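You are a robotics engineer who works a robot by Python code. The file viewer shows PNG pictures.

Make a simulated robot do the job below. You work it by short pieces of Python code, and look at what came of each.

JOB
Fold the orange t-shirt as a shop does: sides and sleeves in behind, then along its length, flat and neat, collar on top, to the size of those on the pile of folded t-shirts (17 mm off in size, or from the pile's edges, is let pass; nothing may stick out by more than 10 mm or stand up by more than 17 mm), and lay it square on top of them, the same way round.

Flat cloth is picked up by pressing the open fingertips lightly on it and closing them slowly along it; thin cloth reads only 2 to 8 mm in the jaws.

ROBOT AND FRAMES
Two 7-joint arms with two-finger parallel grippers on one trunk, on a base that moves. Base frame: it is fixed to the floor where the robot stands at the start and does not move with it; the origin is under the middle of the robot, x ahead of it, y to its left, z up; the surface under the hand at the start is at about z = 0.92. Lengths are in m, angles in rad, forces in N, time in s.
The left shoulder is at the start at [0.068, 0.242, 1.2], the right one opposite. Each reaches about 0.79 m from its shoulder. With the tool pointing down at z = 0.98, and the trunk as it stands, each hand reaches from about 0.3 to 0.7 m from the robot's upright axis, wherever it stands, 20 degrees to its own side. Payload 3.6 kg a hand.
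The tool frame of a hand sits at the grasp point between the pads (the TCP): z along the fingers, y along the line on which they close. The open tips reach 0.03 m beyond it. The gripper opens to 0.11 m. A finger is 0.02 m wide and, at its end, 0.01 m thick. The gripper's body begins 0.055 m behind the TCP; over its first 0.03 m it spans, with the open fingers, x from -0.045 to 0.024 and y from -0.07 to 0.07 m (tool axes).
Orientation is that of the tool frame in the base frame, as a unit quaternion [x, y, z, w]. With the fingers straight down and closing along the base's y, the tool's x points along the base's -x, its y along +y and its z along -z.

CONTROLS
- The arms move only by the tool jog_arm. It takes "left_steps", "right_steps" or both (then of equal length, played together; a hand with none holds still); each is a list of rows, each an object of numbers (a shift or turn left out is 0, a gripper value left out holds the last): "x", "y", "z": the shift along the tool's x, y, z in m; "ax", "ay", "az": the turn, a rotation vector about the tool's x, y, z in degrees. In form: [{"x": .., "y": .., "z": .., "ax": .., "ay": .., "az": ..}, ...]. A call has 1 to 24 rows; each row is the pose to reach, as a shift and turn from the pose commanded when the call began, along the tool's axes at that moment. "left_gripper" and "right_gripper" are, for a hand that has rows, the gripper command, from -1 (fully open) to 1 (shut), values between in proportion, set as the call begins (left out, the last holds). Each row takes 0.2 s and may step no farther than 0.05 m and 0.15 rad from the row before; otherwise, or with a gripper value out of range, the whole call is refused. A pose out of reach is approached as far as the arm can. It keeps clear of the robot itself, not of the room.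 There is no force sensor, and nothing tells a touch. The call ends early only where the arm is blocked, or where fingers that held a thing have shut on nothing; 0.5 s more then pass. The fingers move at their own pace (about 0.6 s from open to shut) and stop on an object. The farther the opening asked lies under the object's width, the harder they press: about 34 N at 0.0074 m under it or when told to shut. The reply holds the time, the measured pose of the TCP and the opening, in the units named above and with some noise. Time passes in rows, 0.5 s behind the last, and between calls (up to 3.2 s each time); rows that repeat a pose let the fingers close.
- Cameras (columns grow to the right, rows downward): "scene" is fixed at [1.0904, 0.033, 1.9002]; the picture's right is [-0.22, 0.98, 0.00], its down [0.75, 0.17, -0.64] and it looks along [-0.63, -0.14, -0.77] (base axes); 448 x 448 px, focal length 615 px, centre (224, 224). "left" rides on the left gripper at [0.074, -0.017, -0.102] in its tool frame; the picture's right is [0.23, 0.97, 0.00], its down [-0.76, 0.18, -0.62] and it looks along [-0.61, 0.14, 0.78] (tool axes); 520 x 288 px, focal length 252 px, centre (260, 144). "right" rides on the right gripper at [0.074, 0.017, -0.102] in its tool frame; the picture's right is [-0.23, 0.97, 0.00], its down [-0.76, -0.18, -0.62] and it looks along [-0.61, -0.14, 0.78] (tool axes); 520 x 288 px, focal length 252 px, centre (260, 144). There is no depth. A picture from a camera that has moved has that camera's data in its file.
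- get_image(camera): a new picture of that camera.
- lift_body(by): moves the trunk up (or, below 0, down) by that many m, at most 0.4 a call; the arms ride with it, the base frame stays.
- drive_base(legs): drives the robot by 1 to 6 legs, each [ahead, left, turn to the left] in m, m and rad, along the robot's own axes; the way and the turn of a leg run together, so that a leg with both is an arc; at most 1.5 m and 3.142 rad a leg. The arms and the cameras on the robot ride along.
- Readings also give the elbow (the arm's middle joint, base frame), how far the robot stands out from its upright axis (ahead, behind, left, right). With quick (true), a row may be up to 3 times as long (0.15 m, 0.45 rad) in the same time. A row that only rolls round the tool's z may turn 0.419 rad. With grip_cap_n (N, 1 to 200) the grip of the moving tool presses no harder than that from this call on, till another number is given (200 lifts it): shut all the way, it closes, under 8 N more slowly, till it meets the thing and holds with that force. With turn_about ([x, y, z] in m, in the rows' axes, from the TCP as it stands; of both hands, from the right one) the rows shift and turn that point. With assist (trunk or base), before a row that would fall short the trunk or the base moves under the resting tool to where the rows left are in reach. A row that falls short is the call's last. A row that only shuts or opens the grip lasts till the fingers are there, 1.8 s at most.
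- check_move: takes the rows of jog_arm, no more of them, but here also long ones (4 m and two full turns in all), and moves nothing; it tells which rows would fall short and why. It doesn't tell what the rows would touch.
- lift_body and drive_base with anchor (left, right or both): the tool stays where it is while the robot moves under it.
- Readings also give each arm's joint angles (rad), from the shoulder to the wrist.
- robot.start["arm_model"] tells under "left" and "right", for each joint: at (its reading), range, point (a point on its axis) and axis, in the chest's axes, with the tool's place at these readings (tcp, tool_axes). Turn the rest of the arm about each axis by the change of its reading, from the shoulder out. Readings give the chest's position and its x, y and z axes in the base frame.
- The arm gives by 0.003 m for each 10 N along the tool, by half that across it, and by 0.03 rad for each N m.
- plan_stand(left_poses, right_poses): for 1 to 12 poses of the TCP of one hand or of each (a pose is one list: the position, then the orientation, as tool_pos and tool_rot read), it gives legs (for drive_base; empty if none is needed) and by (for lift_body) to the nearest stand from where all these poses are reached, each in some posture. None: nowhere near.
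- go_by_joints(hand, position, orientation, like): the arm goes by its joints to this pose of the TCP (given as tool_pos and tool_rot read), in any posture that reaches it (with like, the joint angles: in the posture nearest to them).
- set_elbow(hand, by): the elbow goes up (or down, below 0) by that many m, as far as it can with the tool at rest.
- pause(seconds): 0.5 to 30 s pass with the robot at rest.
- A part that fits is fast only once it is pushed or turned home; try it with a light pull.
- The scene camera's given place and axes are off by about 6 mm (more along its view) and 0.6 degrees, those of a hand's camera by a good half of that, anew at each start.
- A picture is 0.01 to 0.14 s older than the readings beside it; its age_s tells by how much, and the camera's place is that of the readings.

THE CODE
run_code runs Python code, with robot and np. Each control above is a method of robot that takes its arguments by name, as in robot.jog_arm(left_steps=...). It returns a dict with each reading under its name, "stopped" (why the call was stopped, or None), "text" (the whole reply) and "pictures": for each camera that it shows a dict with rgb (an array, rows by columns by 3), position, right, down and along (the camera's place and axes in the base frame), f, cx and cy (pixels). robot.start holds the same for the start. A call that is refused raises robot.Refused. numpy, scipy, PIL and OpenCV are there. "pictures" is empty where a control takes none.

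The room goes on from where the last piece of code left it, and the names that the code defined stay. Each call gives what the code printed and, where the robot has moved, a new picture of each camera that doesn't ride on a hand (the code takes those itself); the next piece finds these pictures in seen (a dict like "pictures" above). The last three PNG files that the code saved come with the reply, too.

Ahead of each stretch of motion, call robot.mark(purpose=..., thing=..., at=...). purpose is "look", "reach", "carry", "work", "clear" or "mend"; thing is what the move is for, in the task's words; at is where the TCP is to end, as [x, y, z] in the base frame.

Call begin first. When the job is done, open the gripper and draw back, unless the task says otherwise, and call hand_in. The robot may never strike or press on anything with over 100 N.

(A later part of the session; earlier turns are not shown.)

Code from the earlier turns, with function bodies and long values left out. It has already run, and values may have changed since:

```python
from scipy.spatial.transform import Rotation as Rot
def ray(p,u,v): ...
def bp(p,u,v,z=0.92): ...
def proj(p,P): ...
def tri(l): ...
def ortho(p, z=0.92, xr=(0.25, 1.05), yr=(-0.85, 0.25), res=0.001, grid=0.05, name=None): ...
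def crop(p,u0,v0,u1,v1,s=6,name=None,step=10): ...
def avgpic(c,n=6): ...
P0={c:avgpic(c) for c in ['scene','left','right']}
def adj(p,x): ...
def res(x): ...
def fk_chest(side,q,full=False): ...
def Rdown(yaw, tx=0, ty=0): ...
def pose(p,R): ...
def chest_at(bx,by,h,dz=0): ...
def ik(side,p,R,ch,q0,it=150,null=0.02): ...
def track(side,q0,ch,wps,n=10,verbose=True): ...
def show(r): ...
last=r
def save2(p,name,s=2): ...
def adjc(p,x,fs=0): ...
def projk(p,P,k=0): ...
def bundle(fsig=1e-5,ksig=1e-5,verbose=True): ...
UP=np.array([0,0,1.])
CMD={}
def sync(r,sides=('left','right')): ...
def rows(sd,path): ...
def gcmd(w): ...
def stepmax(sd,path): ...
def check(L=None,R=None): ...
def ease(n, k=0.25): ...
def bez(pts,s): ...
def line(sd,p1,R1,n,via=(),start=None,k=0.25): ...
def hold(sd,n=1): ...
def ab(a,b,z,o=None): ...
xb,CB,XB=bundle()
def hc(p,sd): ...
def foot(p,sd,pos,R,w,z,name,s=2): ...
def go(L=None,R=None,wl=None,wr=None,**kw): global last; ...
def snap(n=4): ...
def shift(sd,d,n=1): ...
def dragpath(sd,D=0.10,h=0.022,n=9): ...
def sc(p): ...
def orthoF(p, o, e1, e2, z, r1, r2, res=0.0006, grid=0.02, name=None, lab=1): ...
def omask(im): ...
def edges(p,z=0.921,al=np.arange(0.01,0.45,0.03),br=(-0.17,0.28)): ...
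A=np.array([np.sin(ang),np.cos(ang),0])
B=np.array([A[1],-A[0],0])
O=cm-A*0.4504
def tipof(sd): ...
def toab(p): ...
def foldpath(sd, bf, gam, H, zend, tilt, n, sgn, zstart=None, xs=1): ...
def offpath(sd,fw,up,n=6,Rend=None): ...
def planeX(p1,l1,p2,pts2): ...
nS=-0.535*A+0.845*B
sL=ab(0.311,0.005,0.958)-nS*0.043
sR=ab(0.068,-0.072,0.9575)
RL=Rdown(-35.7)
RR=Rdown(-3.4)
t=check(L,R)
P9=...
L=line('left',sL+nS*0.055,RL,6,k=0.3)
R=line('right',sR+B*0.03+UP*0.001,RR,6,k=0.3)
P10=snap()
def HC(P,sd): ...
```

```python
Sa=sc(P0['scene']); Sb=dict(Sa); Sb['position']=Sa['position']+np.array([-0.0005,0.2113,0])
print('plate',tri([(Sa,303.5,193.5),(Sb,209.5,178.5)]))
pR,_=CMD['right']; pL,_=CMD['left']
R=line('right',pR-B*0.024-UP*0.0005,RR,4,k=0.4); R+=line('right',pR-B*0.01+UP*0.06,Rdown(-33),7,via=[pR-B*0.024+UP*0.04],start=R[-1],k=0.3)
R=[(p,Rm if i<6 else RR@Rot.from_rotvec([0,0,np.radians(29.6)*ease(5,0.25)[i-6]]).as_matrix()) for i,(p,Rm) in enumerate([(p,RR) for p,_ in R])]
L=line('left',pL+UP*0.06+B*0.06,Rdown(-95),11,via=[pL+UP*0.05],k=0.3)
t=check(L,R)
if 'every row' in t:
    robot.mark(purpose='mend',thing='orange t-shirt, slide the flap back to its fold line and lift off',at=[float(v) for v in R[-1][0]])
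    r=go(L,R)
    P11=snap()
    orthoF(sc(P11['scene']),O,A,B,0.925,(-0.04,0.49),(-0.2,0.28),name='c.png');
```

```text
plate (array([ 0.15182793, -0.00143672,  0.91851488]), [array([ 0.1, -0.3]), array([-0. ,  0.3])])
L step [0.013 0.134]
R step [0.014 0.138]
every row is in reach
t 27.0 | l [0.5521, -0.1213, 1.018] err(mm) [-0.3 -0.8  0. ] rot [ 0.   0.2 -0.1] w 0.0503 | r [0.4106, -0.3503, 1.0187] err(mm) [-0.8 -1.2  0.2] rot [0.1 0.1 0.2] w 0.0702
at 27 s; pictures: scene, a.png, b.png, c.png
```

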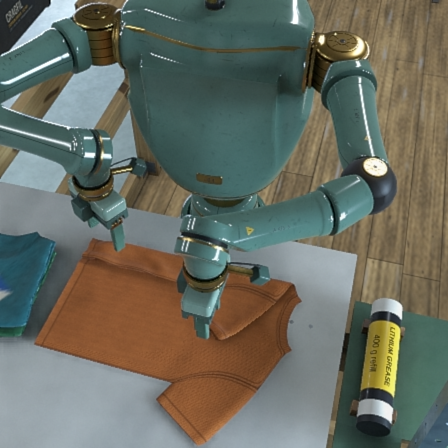

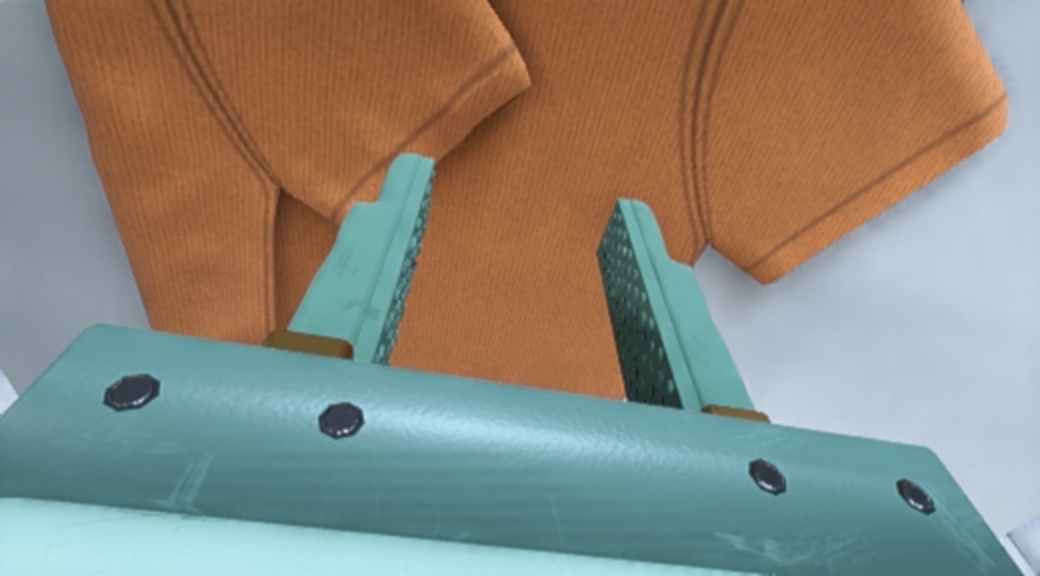

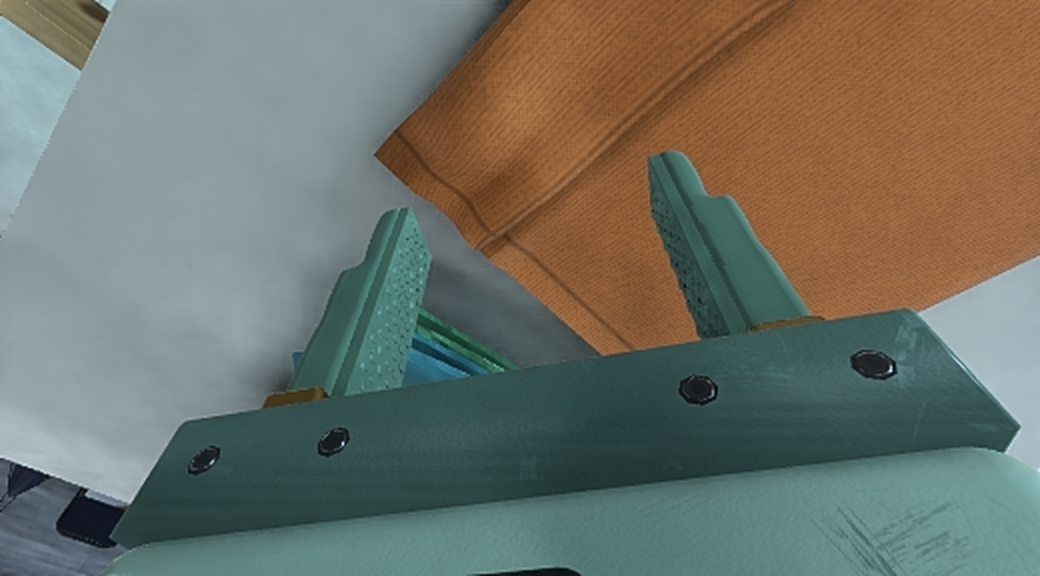

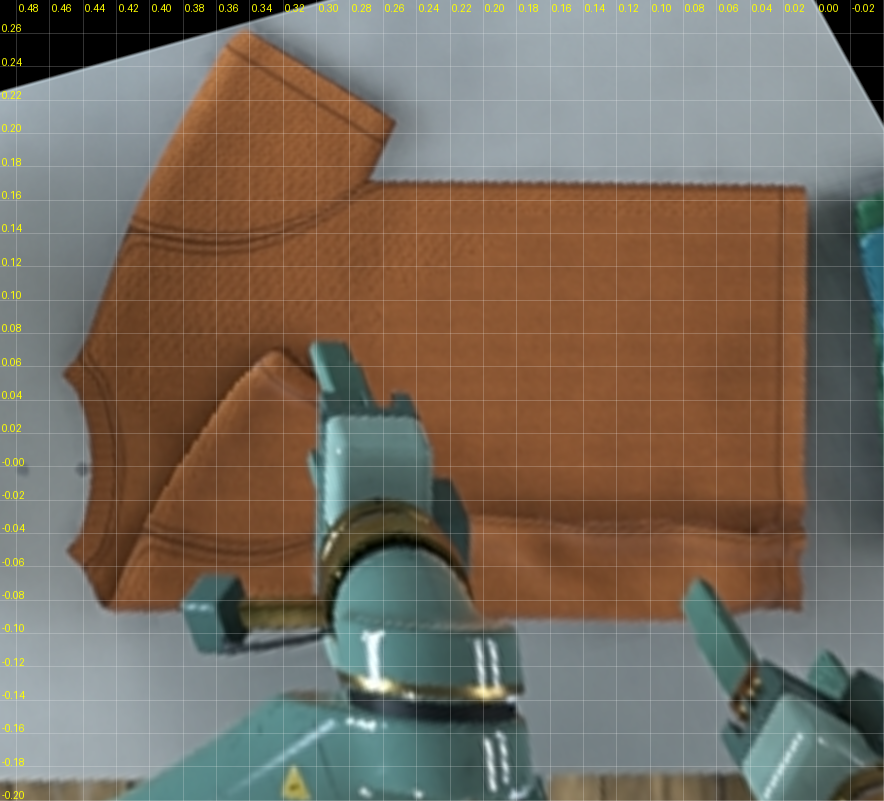

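```python
gL=ab(0.297+0.533*0.022,0.2335-0.846*0.022,0.985); gR=ab(0.032,0.166-0.021,0.985)
robot.mark(purpose='reach',thing='orange t-shirt, far sleeve and hem corner',at=[float(gL[0]),float(gL[1]),0.949])
r=robot.drive_base(legs=[[0.075,0.0,0.0]]); last=r; show(r); print(r['stands out']); sync(r)
L=line('left',gL,Rdown(-125.6),11,k=0.25); R=line('right',gR,Rdown(-93.4),11,k=0.25)
t=check(L,R)
if 'every row' in t and not r['stopped']:
    r=go(L,R,wl=0.036,wr=0.036); show(r)
    P12=snap()
    foot(P12['left'],'left',*CMD['left'],0.036,0.921,'a.png');foot(P12['right'],'right',*CMD['right'],0.036,0.92,'b.png')
```

```text
time_s 28.5
left_tool_pos [0.6278, -0.1212, 1.0176]
left_tool_rot [0.737, 0.676, -0.001, -0.001]
left_gripper_width 0.0503
left_joint angles [1.66, 0.333, -1.47, 1.339, 2.183, -2.021, 0.016]
left_elbow [0.4471, 0.105, 1.1889]
right_tool_pos [0.4865, -0.3496, 1.0182]
right_tool_rot [0.283, 0.959, 0.001, -0.001]
right_gripper_width 0.0702
right_joint angles [1.721, 0.684, -1.557, 2.068, -2.171, 1.929, -1.806]
right_elbow [0.4036, -0.6281, 1.2039]
robot x, y, heading [0.0743, -0.213, -0.004]
chest position [0.1249, -0.212, 1.2024]
stopped None
[0.61, 0.32, 0.39, 0.48]
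L step [0.009 0.065]
R step [0.016 0.128]
every row is in reach
t 31.2 | l [0.6909, -0.1248, 0.9855] err(mm) [-1.2 -0.1  0.5] rot [ 0.1 -0.2  0.1] w 0.0363 | r [0.6052, -0.3969, 0.9855] err(mm) [-0.7 -0.1  0.5] rot [-0.2  0.3  0.1] w 0.0363
time_s 31.2
left_tool_pos [0.6909, -0.1248, 0.9855]
left_tool_rot [0.889, 0.458, 0.002, 0.0]
left_gripper_width 0.0363
left_joint angles [1.559, 0.127, -1.323, 0.869, 1.981, -2.021, -0.805]
left_elbow [0.453, 0.0421, 1.1611]
right_tool_pos [0.6052, -0.3969, 0.9855]
right_tool_rot [0.727, 0.686, -0.003, 0.0]
right_gripper_width 0.0363
right_joint angles [1.609, 0.625, -1.508, 1.569, -2.272, 1.929, -1.196]
right_elbow [0.412, -0.6121, 1.176]
robot x, y, heading [0.0741, -0.213, -0.004]
chest position [0.1237, -0.2121, 1.2022]
stopped None
at 31 s; pictures: scene, c.png, a.png, b.png
```

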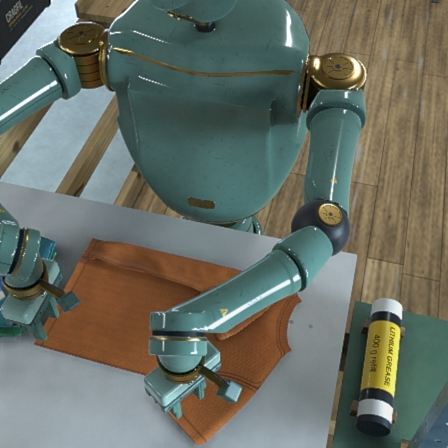

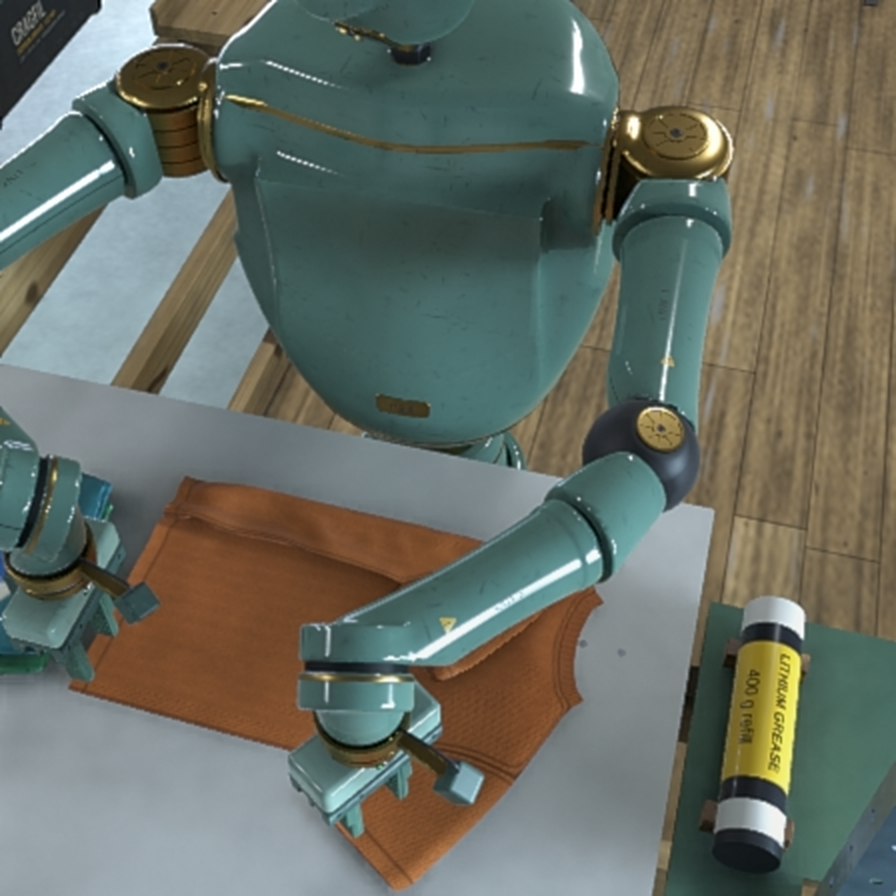

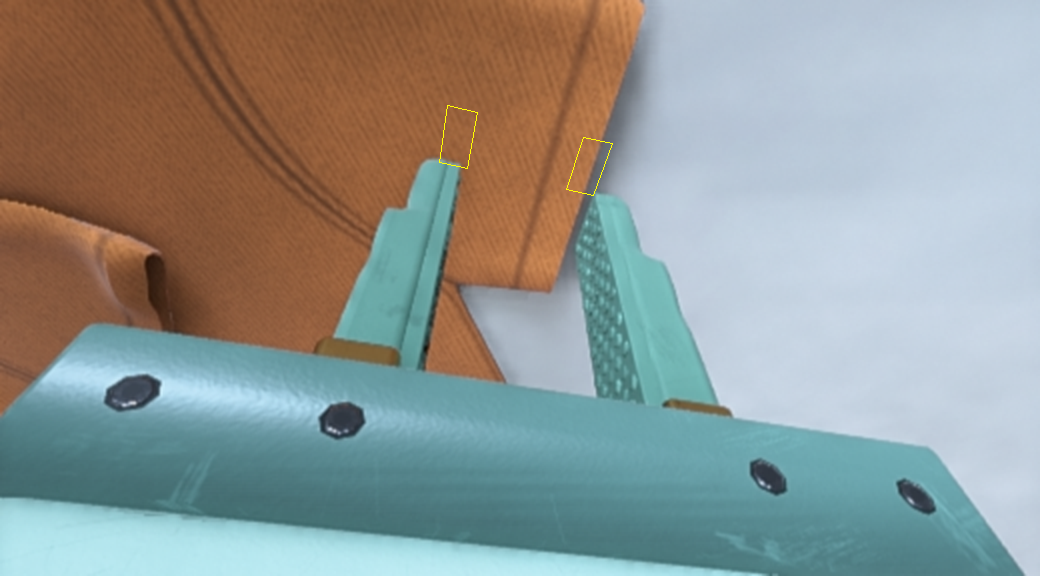

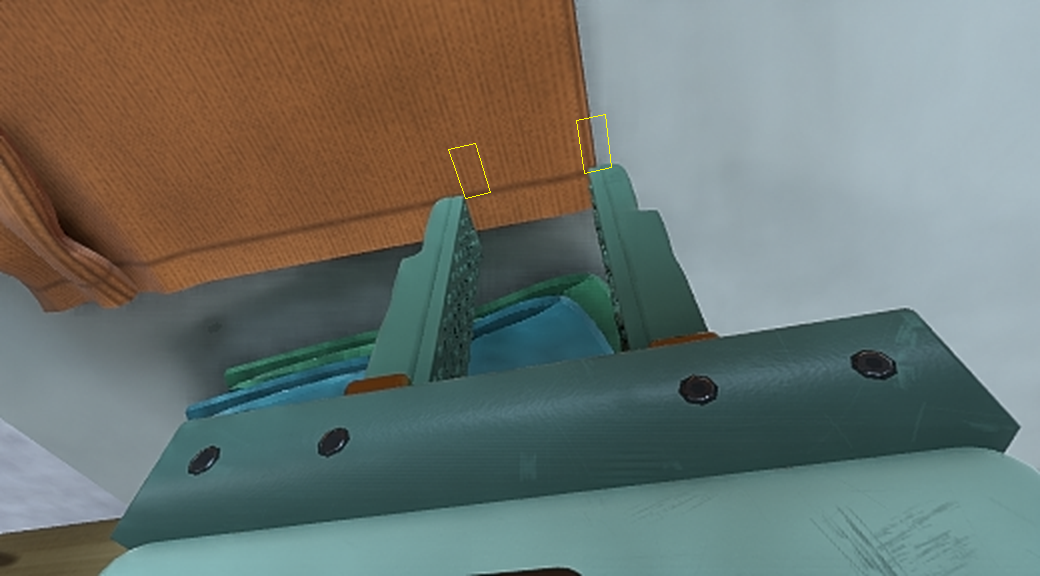

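```python
gL=CMD['left'][0].copy(); gL[2]=0.9485; gR=CMD['right'][0].copy()-B*0.0005; gR[2]=0.9465
r=go(line('left',gL,CMD['left'][1],5,k=0.4),line('right',gR,CMD['right'][1],5,k=0.4))
eL=r['left_tool_pos'][2]-gL[2]; eR=r['right_tool_pos'][2]-gR[2]
if 0.0018<eL<0.006 and 0.0018<eR<0.006:
    robot.mark(purpose='work',thing='orange t-shirt, pinch far sleeve and hem corner',at=[float(v) for v in gL])
    r=go(hold('left'),hold('right'),wl=0.025,wr=0.025)
    r=go(hold('left'),hold('right'),wl=0.015,wr=0.015)
    r=go(hold('left'),hold('right'),wl=0,wr=0)
P13=snap()
orthoF(sc(P13['scene']),O,A,B,0.925,(-0.04,0.49),(-0.2,0.28),name='c.png');
```

```text
t 32.6 | l [0.6905, -0.1248, 0.951] err(mm) [-1.6 -0.1  2.5] rot [ 0.  -0.3  0.1] w 0.0363 | r [0.6043, -0.3967, 0.9487] err(mm) [-1.1  0.   2.2] rot [-0.1  0.2  0.2] w 0.0363
t 33.5 | l [0.6907, -0.1249, 0.951] err(mm) [-1.4 -0.2  2.5] rot [ 0.1 -0.4  0.1] w 0.0238 | r [0.6041, -0.3964, 0.9487] err(mm) [-1.3  0.3  2.2] rot [0.  0.2 0.2] w 0.0238
t 34.1 | l [0.6906, -0.1246, 0.951] err(mm) [-1.5  0.1  2.5] rot [-0.1 -0.3  0.1] w 0.0137 | r [0.6041, -0.3963, 0.9488] err(mm) [-1.3  0.4  2.3] rot [0.  0.2 0.2] w 0.0140
t 39.3 | l [0.6906, -0.1245, 0.9509] err(mm) [-1.5  0.2  2.4] rot [-0.1 -0.3  0.1] w 0.0047 | r [0.6044, -0.3967, 0.9488] err(mm) [-1.   0.   2.3] rot [0.1 0.2 0.2] w 0.0055
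at 39 s; pictures: scene, a.png, b.png, c.png
```

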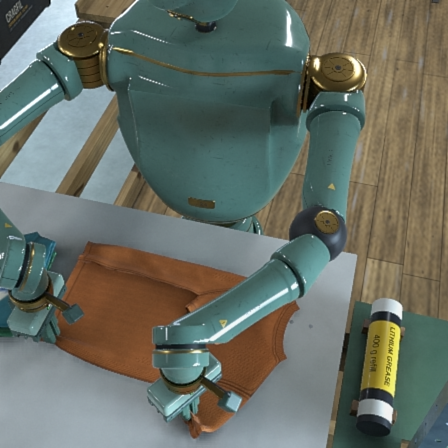

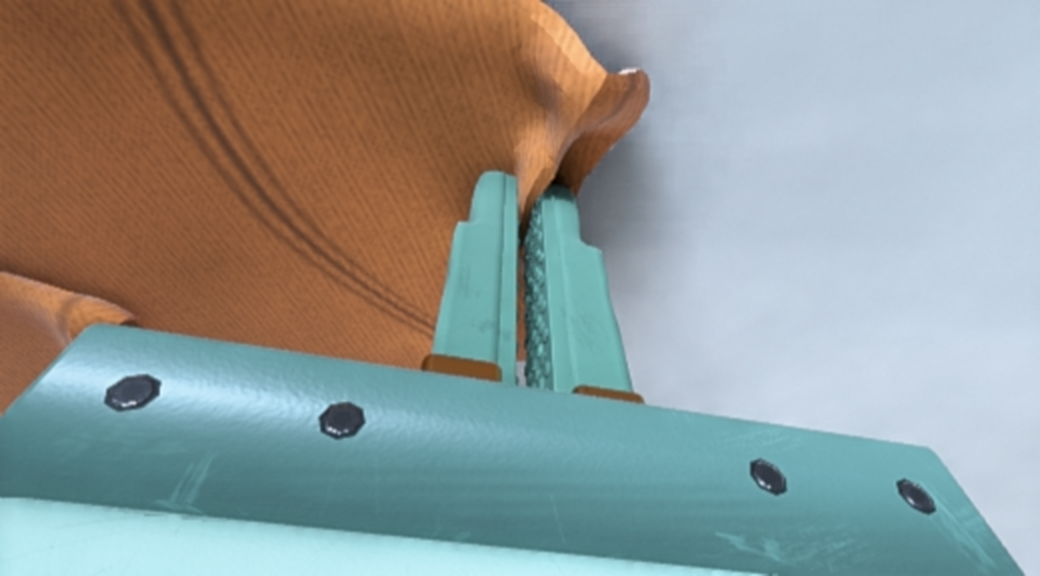

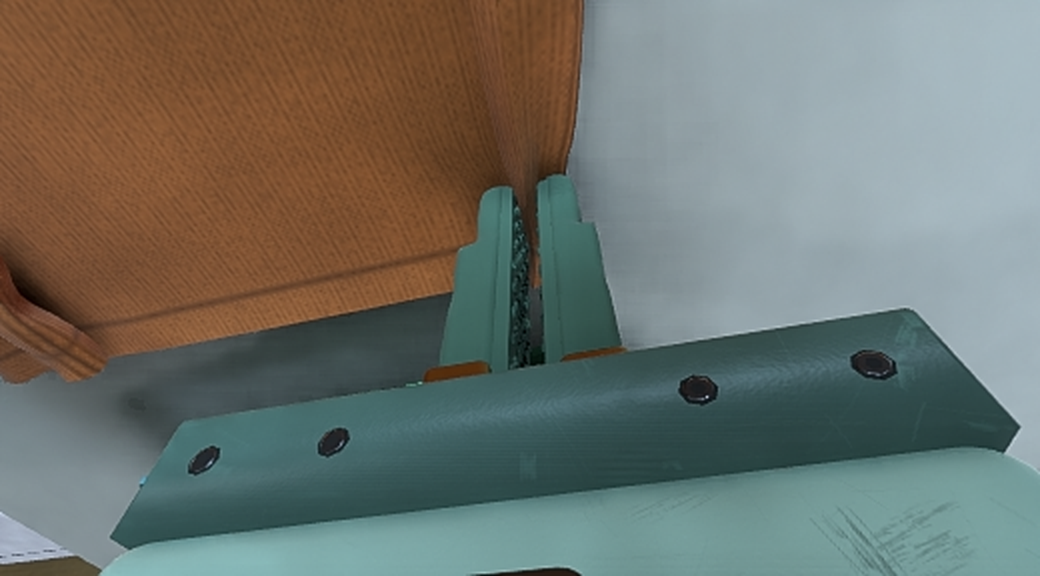

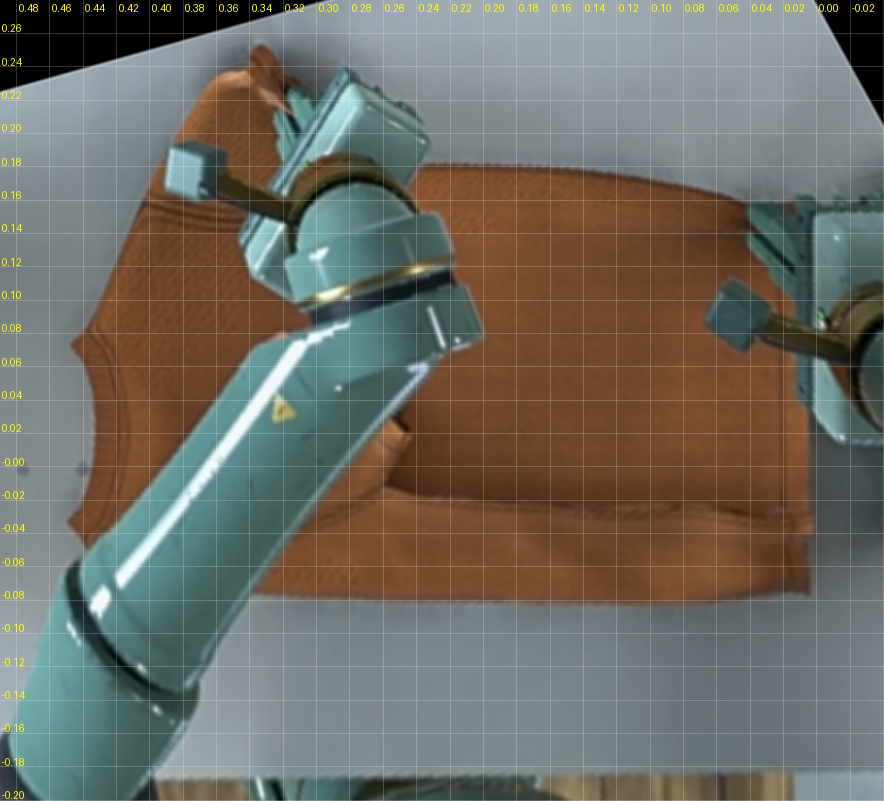

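```python
O=ab(0.0,0.008,0.92); ang=np.radians(4.55); A=np.array([np.sin(ang),np.cos(ang),0]);B=np.array([A[1],-A[0],0])
print(toab(tipof('left')),toab(tipof('right')))
L=foldpath('left',0.0965,31.0,0.078,0.941,8,18,-1); R=foldpath('right',0.0965,0,0.028,0.937,38,18,-1)
for (p,Rm),(q,Rn) in list(zip(L,R))[::3]+[(L[-1],R[-1])]: print(toab(p+Rm[:,2]*0.03).round(3),Rm[:,2].round(2),Rm[:,0].round(2),toab(q+Rn[:,2]*0.03).round(3),Rn[:,2].round(2))
t=check(L,R)
if 'every row' in t:
    robot.mark(purpose='work',thing='orange t-shirt, fold far side and sleeve in',at=[float(v) for v in L[-1][0]])
    r=go(L,R)
    P14=snap()
    orthoF(sc(P14['scene']),O,A,B,0.925,(-0.04,0.49),(-0.2,0.2),name='c.png');
```

```text
[0.31281605 0.20065022 0.9185    ] [0.0347331  0.13583027 0.9165    ]
[0.313 0.201 0.92 ] [ 0.    0.01 -1.  ] [0.58 0.81 0.01] [0.035 0.136 0.917] [ 0. -0. -1.]
[0.313 0.192 0.941] [ 0.08  0.1  -0.99] [0.55 0.83 0.13] [0.035 0.132 0.925] [ 0.05 -0.   -1.  ]
[0.313 0.143 0.991] [ 0.13  0.27 -0.95] [0.32 0.9  0.3 ] [0.035 0.114 0.946] [ 0.17 -0.01 -0.99]
[0.313 0.072 1.007] [ 0.05  0.33 -0.94] [-0.06  0.94  0.33] [0.035 0.087 0.956] [ 0.32 -0.03 -0.95]
[0.313 0.013 0.976] [ 0.03  0.21 -0.98] [-0.36  0.92  0.19] [0.035 0.065 0.948] [ 0.47 -0.04 -0.88]
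[ 0.313 -0.007  0.945] [ 0.11  0.09 -0.99] [-0.44  0.9   0.03] [0.035 0.057 0.939] [ 0.59 -0.05 -0.81]
[ 0.313 -0.008  0.941] [ 0.12  0.06 -0.99] [-0.45  0.9   0.  ] [0.035 0.057 0.937] [ 0.61 -0.05 -0.79]
L step [0.025 0.135]
R step [0.011 0.059]
every row is in reach
t 43.4 | l [0.4796, -0.1097, 0.9713] err(mm) [-1.1  0.3  0.6] rot [-0.2 -0.2 -0.1] w 0.0031 | r [0.5074, -0.3892, 0.9614] err(mm) [-1.2 -0.2  0.8] rot [ 0.1  0.3 -0.1] w 0.0035
at 43 s; pictures: scene, a.png, b.png, c.png
```

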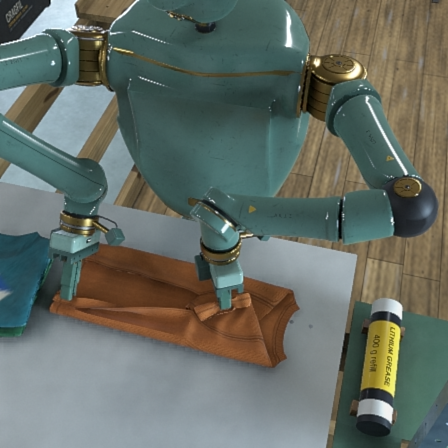

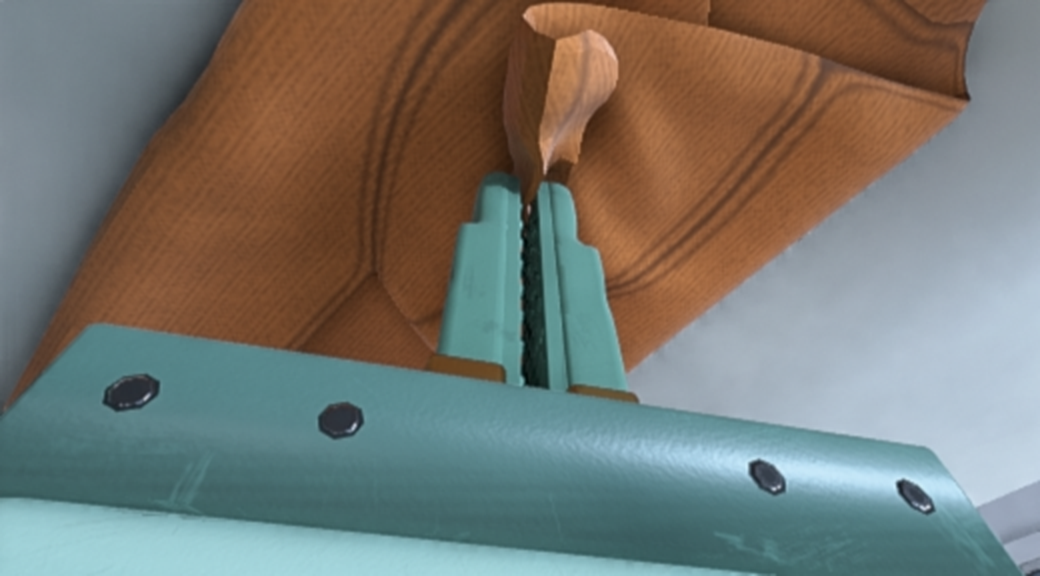

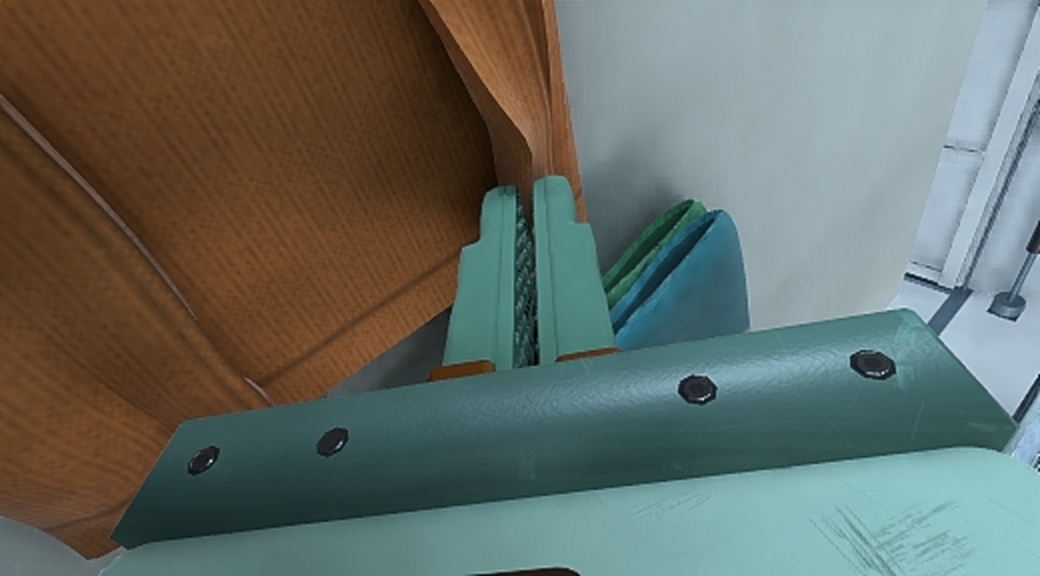

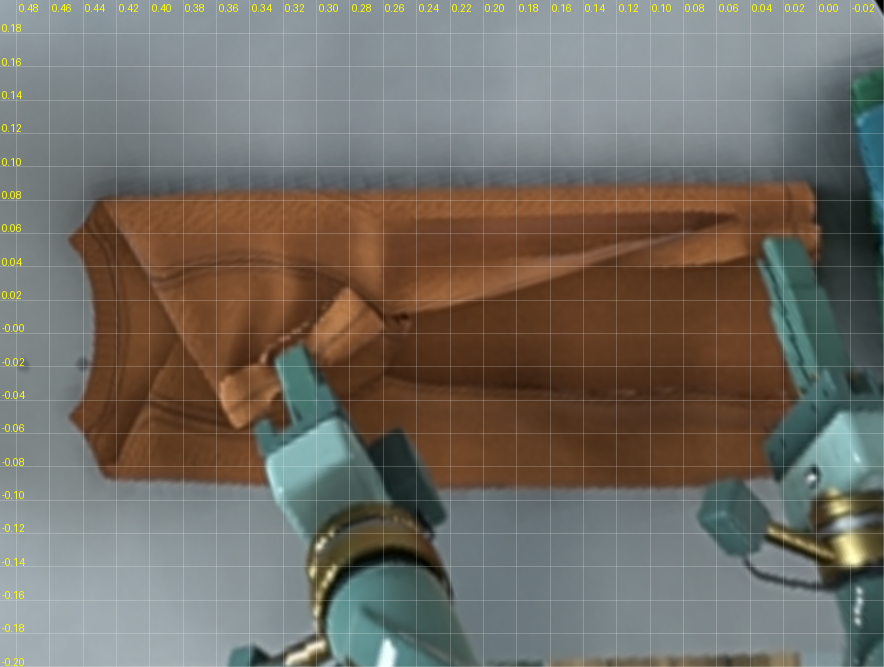

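```python
robot.mark(purpose='work',thing='orange t-shirt, lay far sleeve down',at=[float(v) for v in CMD['left'][0]+B*0.011])
r=go(line('left',CMD['left'][0]+B*0.011-UP*0.003,CMD['left'][1],3,k=0.4))
nF=-0.515*A-0.857*B
tip0=tipof('left'); R0=CMD['left'][1]
L=[]
for i,s in enumerate(ease(9,0.25)):
    Rm=R0@Rot.from_rotvec([np.radians(18)*min(1,s*2),0,0]).as_matrix()
    d=0.085*s; z=0.9385+0.002*min(1,s*2)+max(0,d-0.045)**2*22
    tp=tip0+nF*d; tp[2]=z; L.append((tp-Rm[:,2]*0.03,Rm))
print([toab(p+Rm[:,2]*0.03+Rm[:,1]*0.018).round(3) for p,Rm in L], L[-1][1][:,2])
R=offpath('right',0.045,0.055,9,Rdown(-94.55,-10))
t=check(L,R)
if 'every row' in t:
    robot.mark(purpose='clear',thing='orange t-shirt, far side',at=[float(v) for v in L[-1][0]])
    r=go(L,R,wl=0.028,wr=0.022)
    P15=snap()
    orthoF(sc(P15['scene']),O,A,B,0.925,(-0.04,0.49),(-0.2,0.2),name='c.png');
```

```text
t 44.3 | l [0.4904, -0.11, 0.968] err(mm) [-1.3  0.9  0.3] rot [ 0.  -0.2 -0.1] w 0.0031 | r [0.5074, -0.3889, 0.9612] err(mm) [-1.2  0.1  0.6] rot [ 0.1  0.3 -0.1] w 0.0035
[array([0.321, 0.016, 0.941]), array([0.316, 0.009, 0.94 ]), array([ 0.31 , -0.001,  0.939]), array([ 0.303, -0.012,  0.938]), array([ 0.297, -0.023,  0.938]), array([ 0.29 , -0.034,  0.943]), array([ 0.284, -0.045,  0.956]), array([ 0.28 , -0.052,  0.968]), array([ 0.278, -0.054,  0.973])] [-0.15547128 -0.07734579 -0.98480775]
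L step [0.018 0.093]
R step [0.014 0.084]
every row is in reach
t 46.6 | l [0.4227, -0.1441, 1.0058] err(mm) [-1.3  0.5  0.6] rot [-0.1  0.1 -0.2] w 0.0281 | r [0.4631, -0.3854, 1.0159] err(mm) [-0.6  0.1  0.3] rot [0.2 0.2 0. ] w 0.0222
at 47 s; pictures: scene, a.png, b.png, c.png
```

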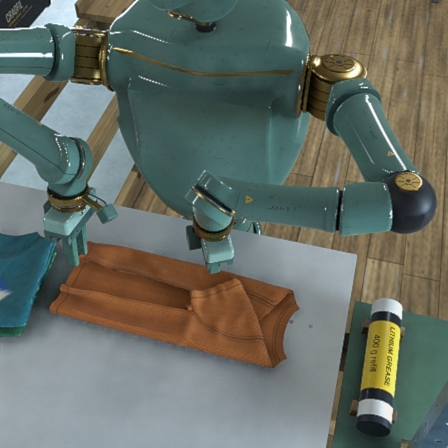

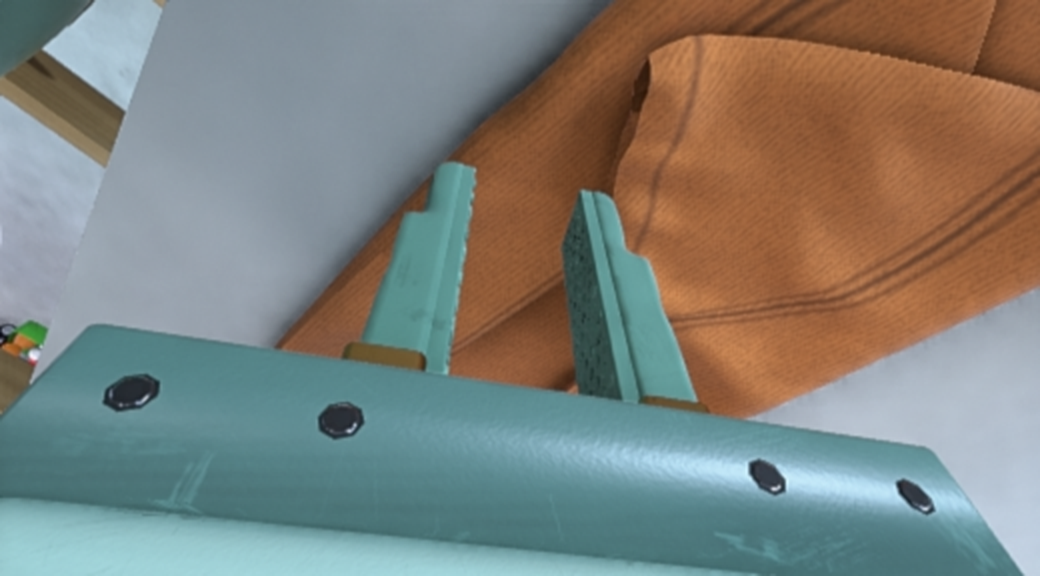

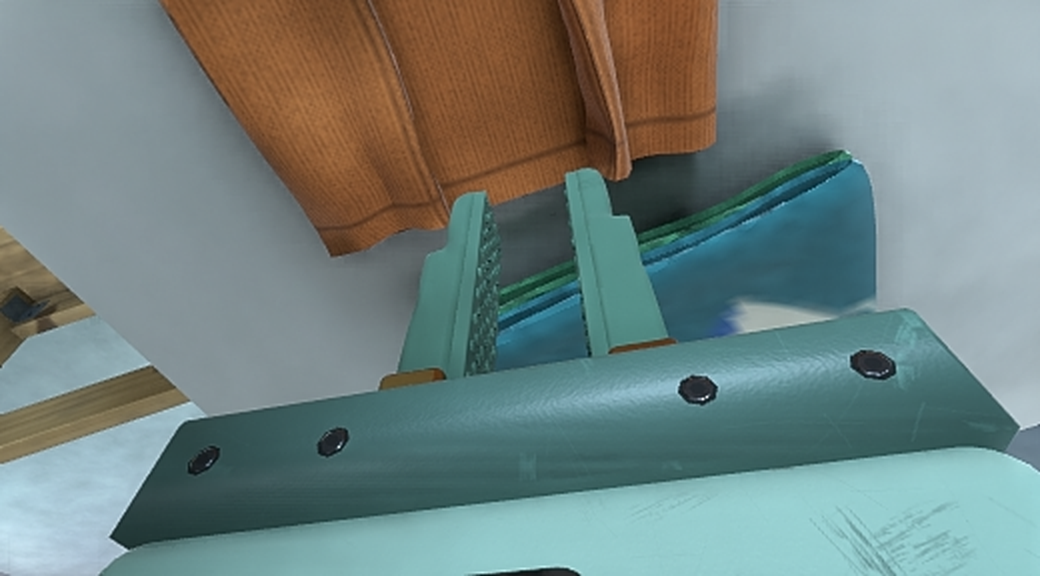

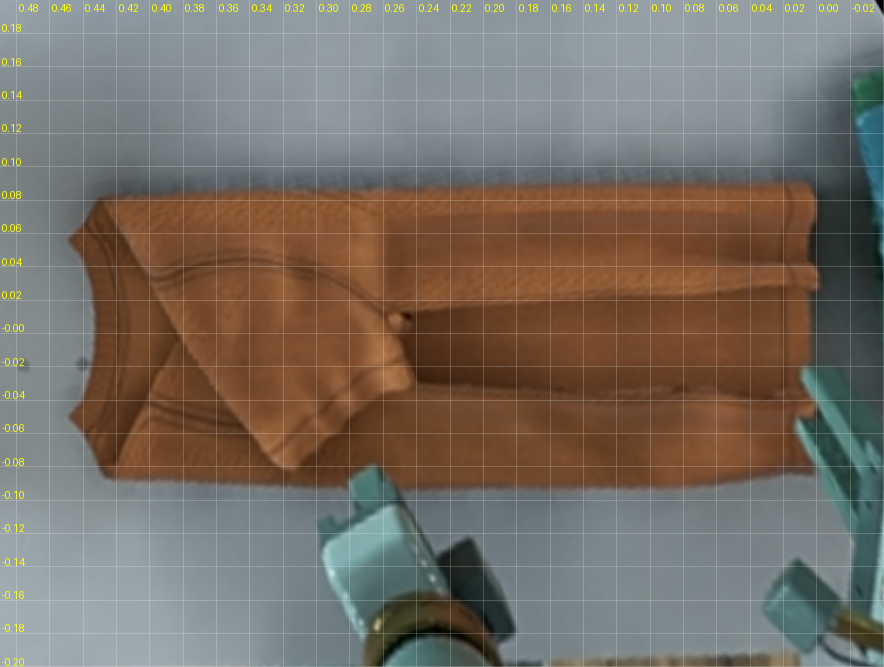

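```python
YA=-4.55
def emu(path,dx,dy,h=0):
    # express poses planned for a shifted stand as poses for the present stand
    bx,by,_=last['robot x, y, heading']; c=np.array([bx,by,0]); Rz=Rot.from_euler('z',-h,degrees=True).as_matrix()
    return [(c+Rz@(np.array(p)-c-np.array([dx,dy,0])),Rz@R) for p,R in path]
for dx,dy in [(0,0.075),(-0.02,0.075),(0,0.06)]:
  for tl in (0,6):
    print('---',dx,dy,tl)
    RLh=Rdown(YA,0,-tl); RRh=Rdown(YA-180,0,-tl)
    way=[(0.03,0.99),(0.03,0.95),(0.1,1.05),(0.2,1.12),(0.3,1.06),(0.38,0.975),(0.44,0.975),(0.40,0.955),(0.36,1.05),(0.3,1.18)]
    L=emu([(ab(a,-0.06,z),RLh) for a,z in way],dx,dy); R=emu([(ab(a,0.062,z),RRh) for a,z in way],dx,dy)
    print(RLh[:,2].round(2),RRh[:,2].round(2)); check(L,R)
```

```text
--- 0 0.075 0
[ 0.  0. -1.] [ 0.  0. -1.]
L step [0.317 1.043]
R step [0.143 1.578]
left hand would fall short: row 1, 2, 3 (row 1: joint 2 at its end (1 is at the shoulder); short by 0.046 m and 0.14 rad; another posture of the arm reaches the last pose; with assist the robot looks for a place from which the rows are in reach)
--- 0 0.075 6
[ 0.1  -0.01 -0.99] [-0.1   0.01 -0.99]
L step [0.317 1.057]
R step [0.143 1.59 ]
left hand would fall short: row 1, 2, 3 (row 1: joint 2 at its end (1 is at the shoulder); short by 0.045 m and 0.157 rad; another posture of the arm reaches the last pose; with assist the robot looks for a place from which the rows are in reach)
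--- -0.02 0.075 0
[ 0.  0. -1.] [ 0.  0. -1.]
L step [0.317 1.043]
R step [0.143 1.578]
left hand would fall short: row 1, 2, 3 (row 1: joint 2 at its end (1 is at the shoulder); short by 0.047 m and 0.14 rad; another posture of the arm reaches the last pose; with assist the robot looks for a place from which the rows are in reach)
right hand would fall short: row 7 (row 7: joint 2 at its end (1 is at the shoulder); short by 0.005 m and 0.0 rad; another posture of the arm reaches the last pose; with assist the robot looks for a place from which the rows are in reach)
--- -0.02 0.075 6
[ 0.1  -0.01 -0.99] [-0.1   0.01 -0.99]
L step [0.317 1.057]
R step [0.143 1.59 ]
left hand would fall short: row 1, 2, 3 (row 1: joint 2 at its end (1 is at the shoulder); short by 0.044 m and 0.157 rad; another posture of the arm reaches the last pose; with assist the robot looks for a place from which the rows are in reach)
right hand would fall short: row 7 (row 7: joint 2 at its end (1 is at the shoulder); short by 0.018 m and 0.0 rad; another posture of the arm reaches the last pose; with assist the robot looks for a place from which the rows are in reach)
--- 0 0.06 0
[ 0.  0. -1.] [ 0.  0. -1.]
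L step [0.302 1.043]
R step [0.143 1.578]
left hand would fall short: row 1, 2, 3 (row 1: joint 2 at its end (1 is at the shoulder); short by 0.032 m and 0.105 rad; another posture of the arm reaches the last pose; with assist the robot looks for a place from which the rows are in reach)
right hand would fall short: row 7 (row 7: joint 2 at its end (1 is at the shoulder); short by 0.006 m and 0.0 rad; another posture of the arm reaches the last pose; with assist the robot looks for a place from which the rows are in reach)
--- 0 0.06 6
[ 0.1  -0.01 -0.99] [-0.1   0.01 -0.99]
L step [0.302 1.057]
R step [0.143 1.59 ]
left hand would fall short: row 1, 2, 3 (row 1: joint 2 at its end (1 is at the shoulder); short by 0.031 m and 0.122 rad; another posture of the arm reaches the last pose; with assist the robot looks for a place from which the rows are in reach)
right hand would fall short: row 7 (row 7: joint 2 at its end (1 is at the shoulder); short by 0.017 m and 0.0 rad; another posture of the arm reaches the last pose; with assist the robot looks for a place from which the rows are in reach)
at 47 s; pictures: scene
```

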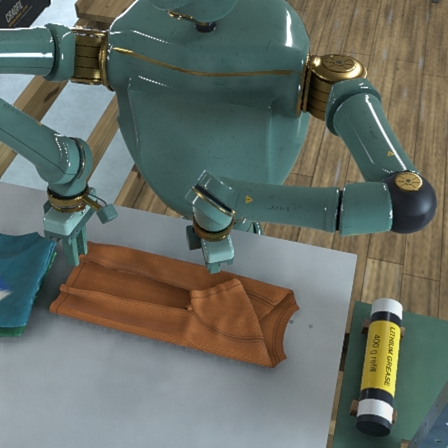

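```python
RLh=Rdown(YA); RRh=Rdown(YA-180)
for dy,way in [(0,[(0.03,0.99),(0.03,0.948),(0.08,1.04),(0.166,1.09)]),(0.10,[(0.266,1.09),(0.33,1.04),(0.38,0.975),(0.45,0.975),(0.40,0.955),(0.36,1.05),(0.28,1.15),(0.25,1.2)])]:
    L=emu([(ab(a,-0.06,z),RLh) for a,z in way],0,dy); R=emu([(ab(a,0.062,z),RRh) for a,z in way],0,dy)
    check(L,R)
# real approach: right hand goes out first, the left follows
gL=ab(0.027,-0.060,0.995); gR=ab(0.025,0.062,0.995)
n=18
Lp=line('left',gL,RLh,n,via=[CMD['left'][0]+UP*0.03,ab(0.14,-0.075,1.03)],k=0.3)
Rp=line('right',gR,RRh,15,via=[CMD['right'][0]+B*0.06+UP*0.01],k=0.2); Rp+=[Rp[-1]]*(n-15)
check(Lp,Rp)
print([round(float(np.linalg.norm(a[0]-b[0])),3) for a,b in zip(Lp,Rp)])
```

```text
L step [0.242 1.043]
R step [0.105 1.578]
every row is in reach
L step [0.136 1.043]
R step [0.169 1.578]
every row is in reach
L step [0.027 0.083]
R step [0.009 0.132]
every row is in reach
[0.245, 0.246, 0.247, 0.246, 0.243, 0.235, 0.225, 0.213, 0.199, 0.184, 0.17, 0.156, 0.143, 0.133, 0.127, 0.124, 0.122, 0.122]
at 47 s; pictures: scene
```

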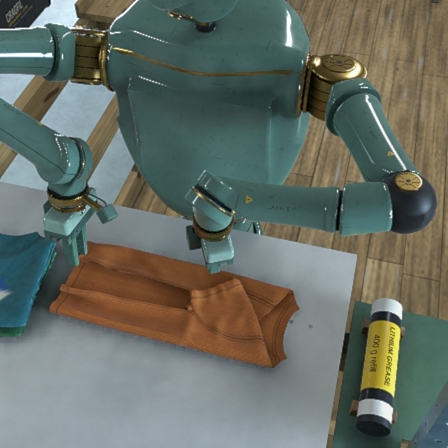

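```python
robot.mark(purpose='reach',thing='orange t-shirt, both hem corners',at=[float(gL[0]),float(gL[1]),0.951])
r=go(Lp,Rp,wl=0.044,wr=0.044); show(r)
P16=snap()
foot(P16['left'],'left',*CMD['left'],0.044,0.924,'a.png');foot(P16['right'],'right',*CMD['right'],0.044,0.923,'b.png')
```

```text
t 50.6 | l [0.4079, -0.3889, 0.9952] err(mm) [-1.7  0.   0.2] rot [ 0.2 -0.2 -0.3] w 0.0441 | r [0.5301, -0.4011, 0.9955] err(mm) [-1.  -0.5  0.5] rot [-0.  -0.1 -0.3] w 0.0445
time_s 50.6
left_tool_pos [0.4079, -0.3889, 0.9952]
left_tool_rot [0.042, 0.999, 0.002, 0.002]
left_gripper_width 0.0441
left_joint angles [1.97, -0.379, -1.847, 1.405, 2.321, -1.492, 2.047]
left_elbow [0.4142, -0.111, 1.2671]
right_tool_pos [0.5301, -0.4011, 0.9955]
right_tool_rot [0.999, -0.042, 0.001, 0.0]
right_gripper_width 0.0445
right_joint angles [2.079, 0.695, -2.098, 1.929, -1.805, 1.44, 0.796]
right_elbow [0.386, -0.6341, 1.2811]
robot x, y, heading [0.0741, -0.213, -0.004]
chest position [0.1233, -0.2121, 1.2034]
stopped None
at 51 s; pictures: scene, c.png, a.png, b.png
```

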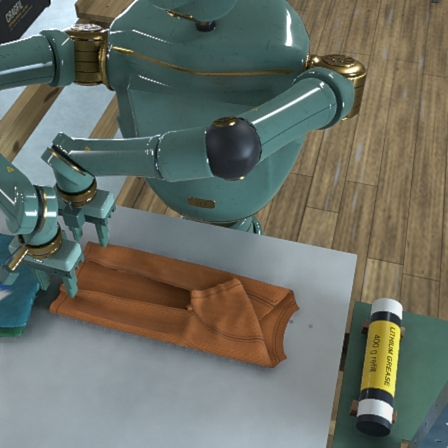

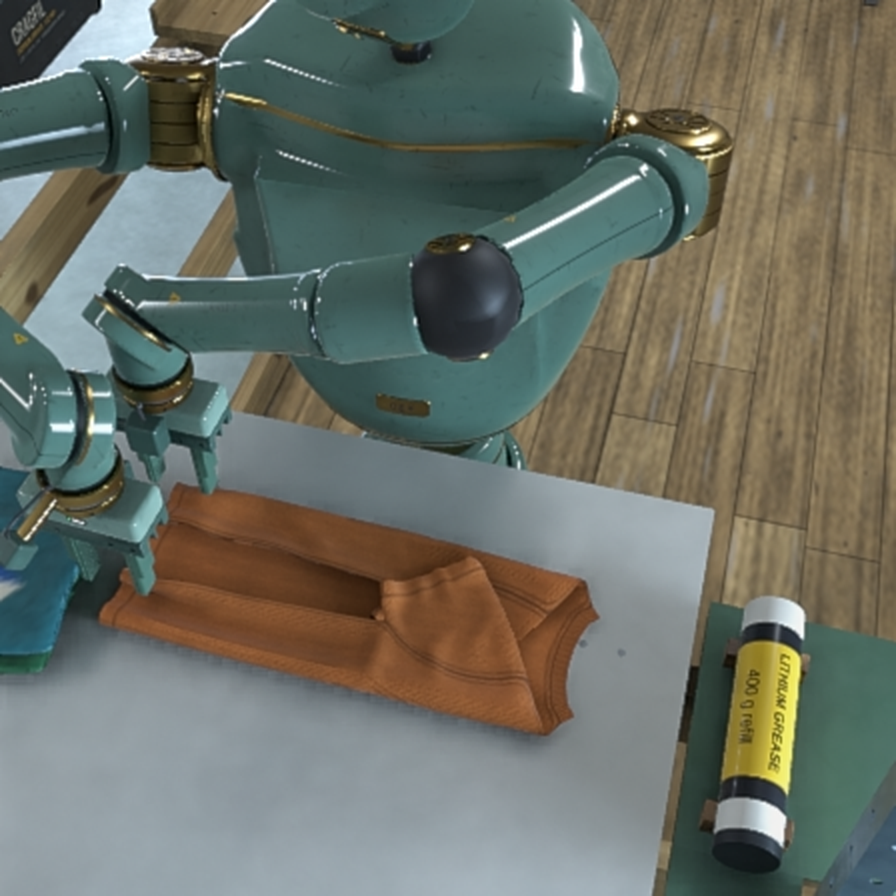

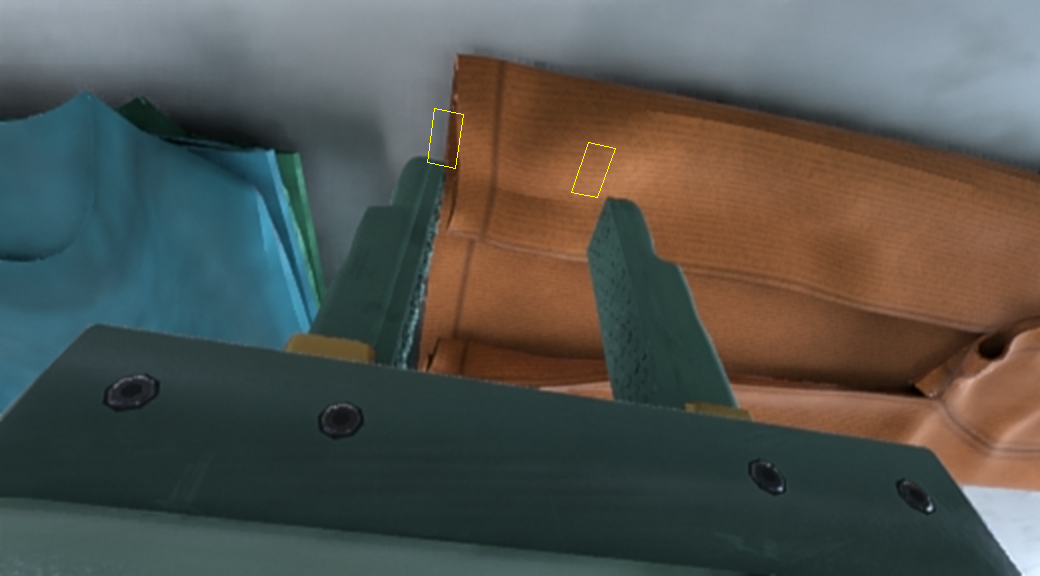

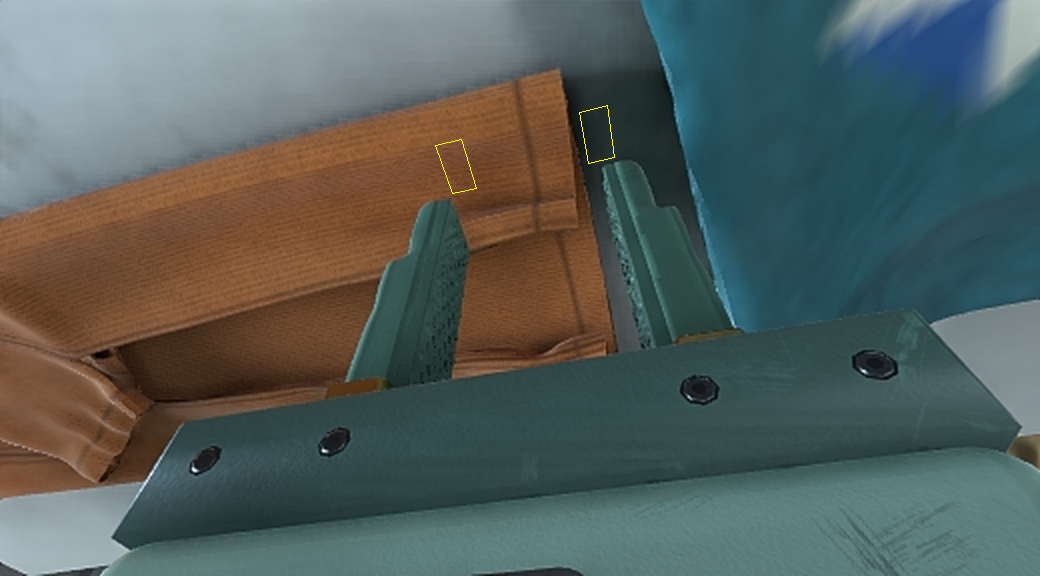

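```python
gL=ab(0.0305,-0.061,0.9503); gR=ab(0.034,0.063,0.9483)
L=line('left',gL,RLh,6,via=[gL+UP*0.03],k=0.4); R=line('right',gR,RRh,6,via=[gR+UP*0.03],k=0.4)
t=check(L,R)
if 'every row' in t:
    r=go(L,R)
    P17=snap()
```

```text
L step [0.013 0.   ]
R step [0.014 0.   ]
every row is in reach
t 52.2 | l [0.4074, -0.3855, 0.9538] err(mm) [-1.5 -0.2  3.5] rot [-0.  -0.2  0.2] w 0.0441 | r [0.5317, -0.3914, 0.9506] err(mm) [-1.1  0.3  2.3] rot [ 0.1 -0.1 -0.2] w 0.0445
at 52 s; pictures: scene, a.png, b.png, c.png
```

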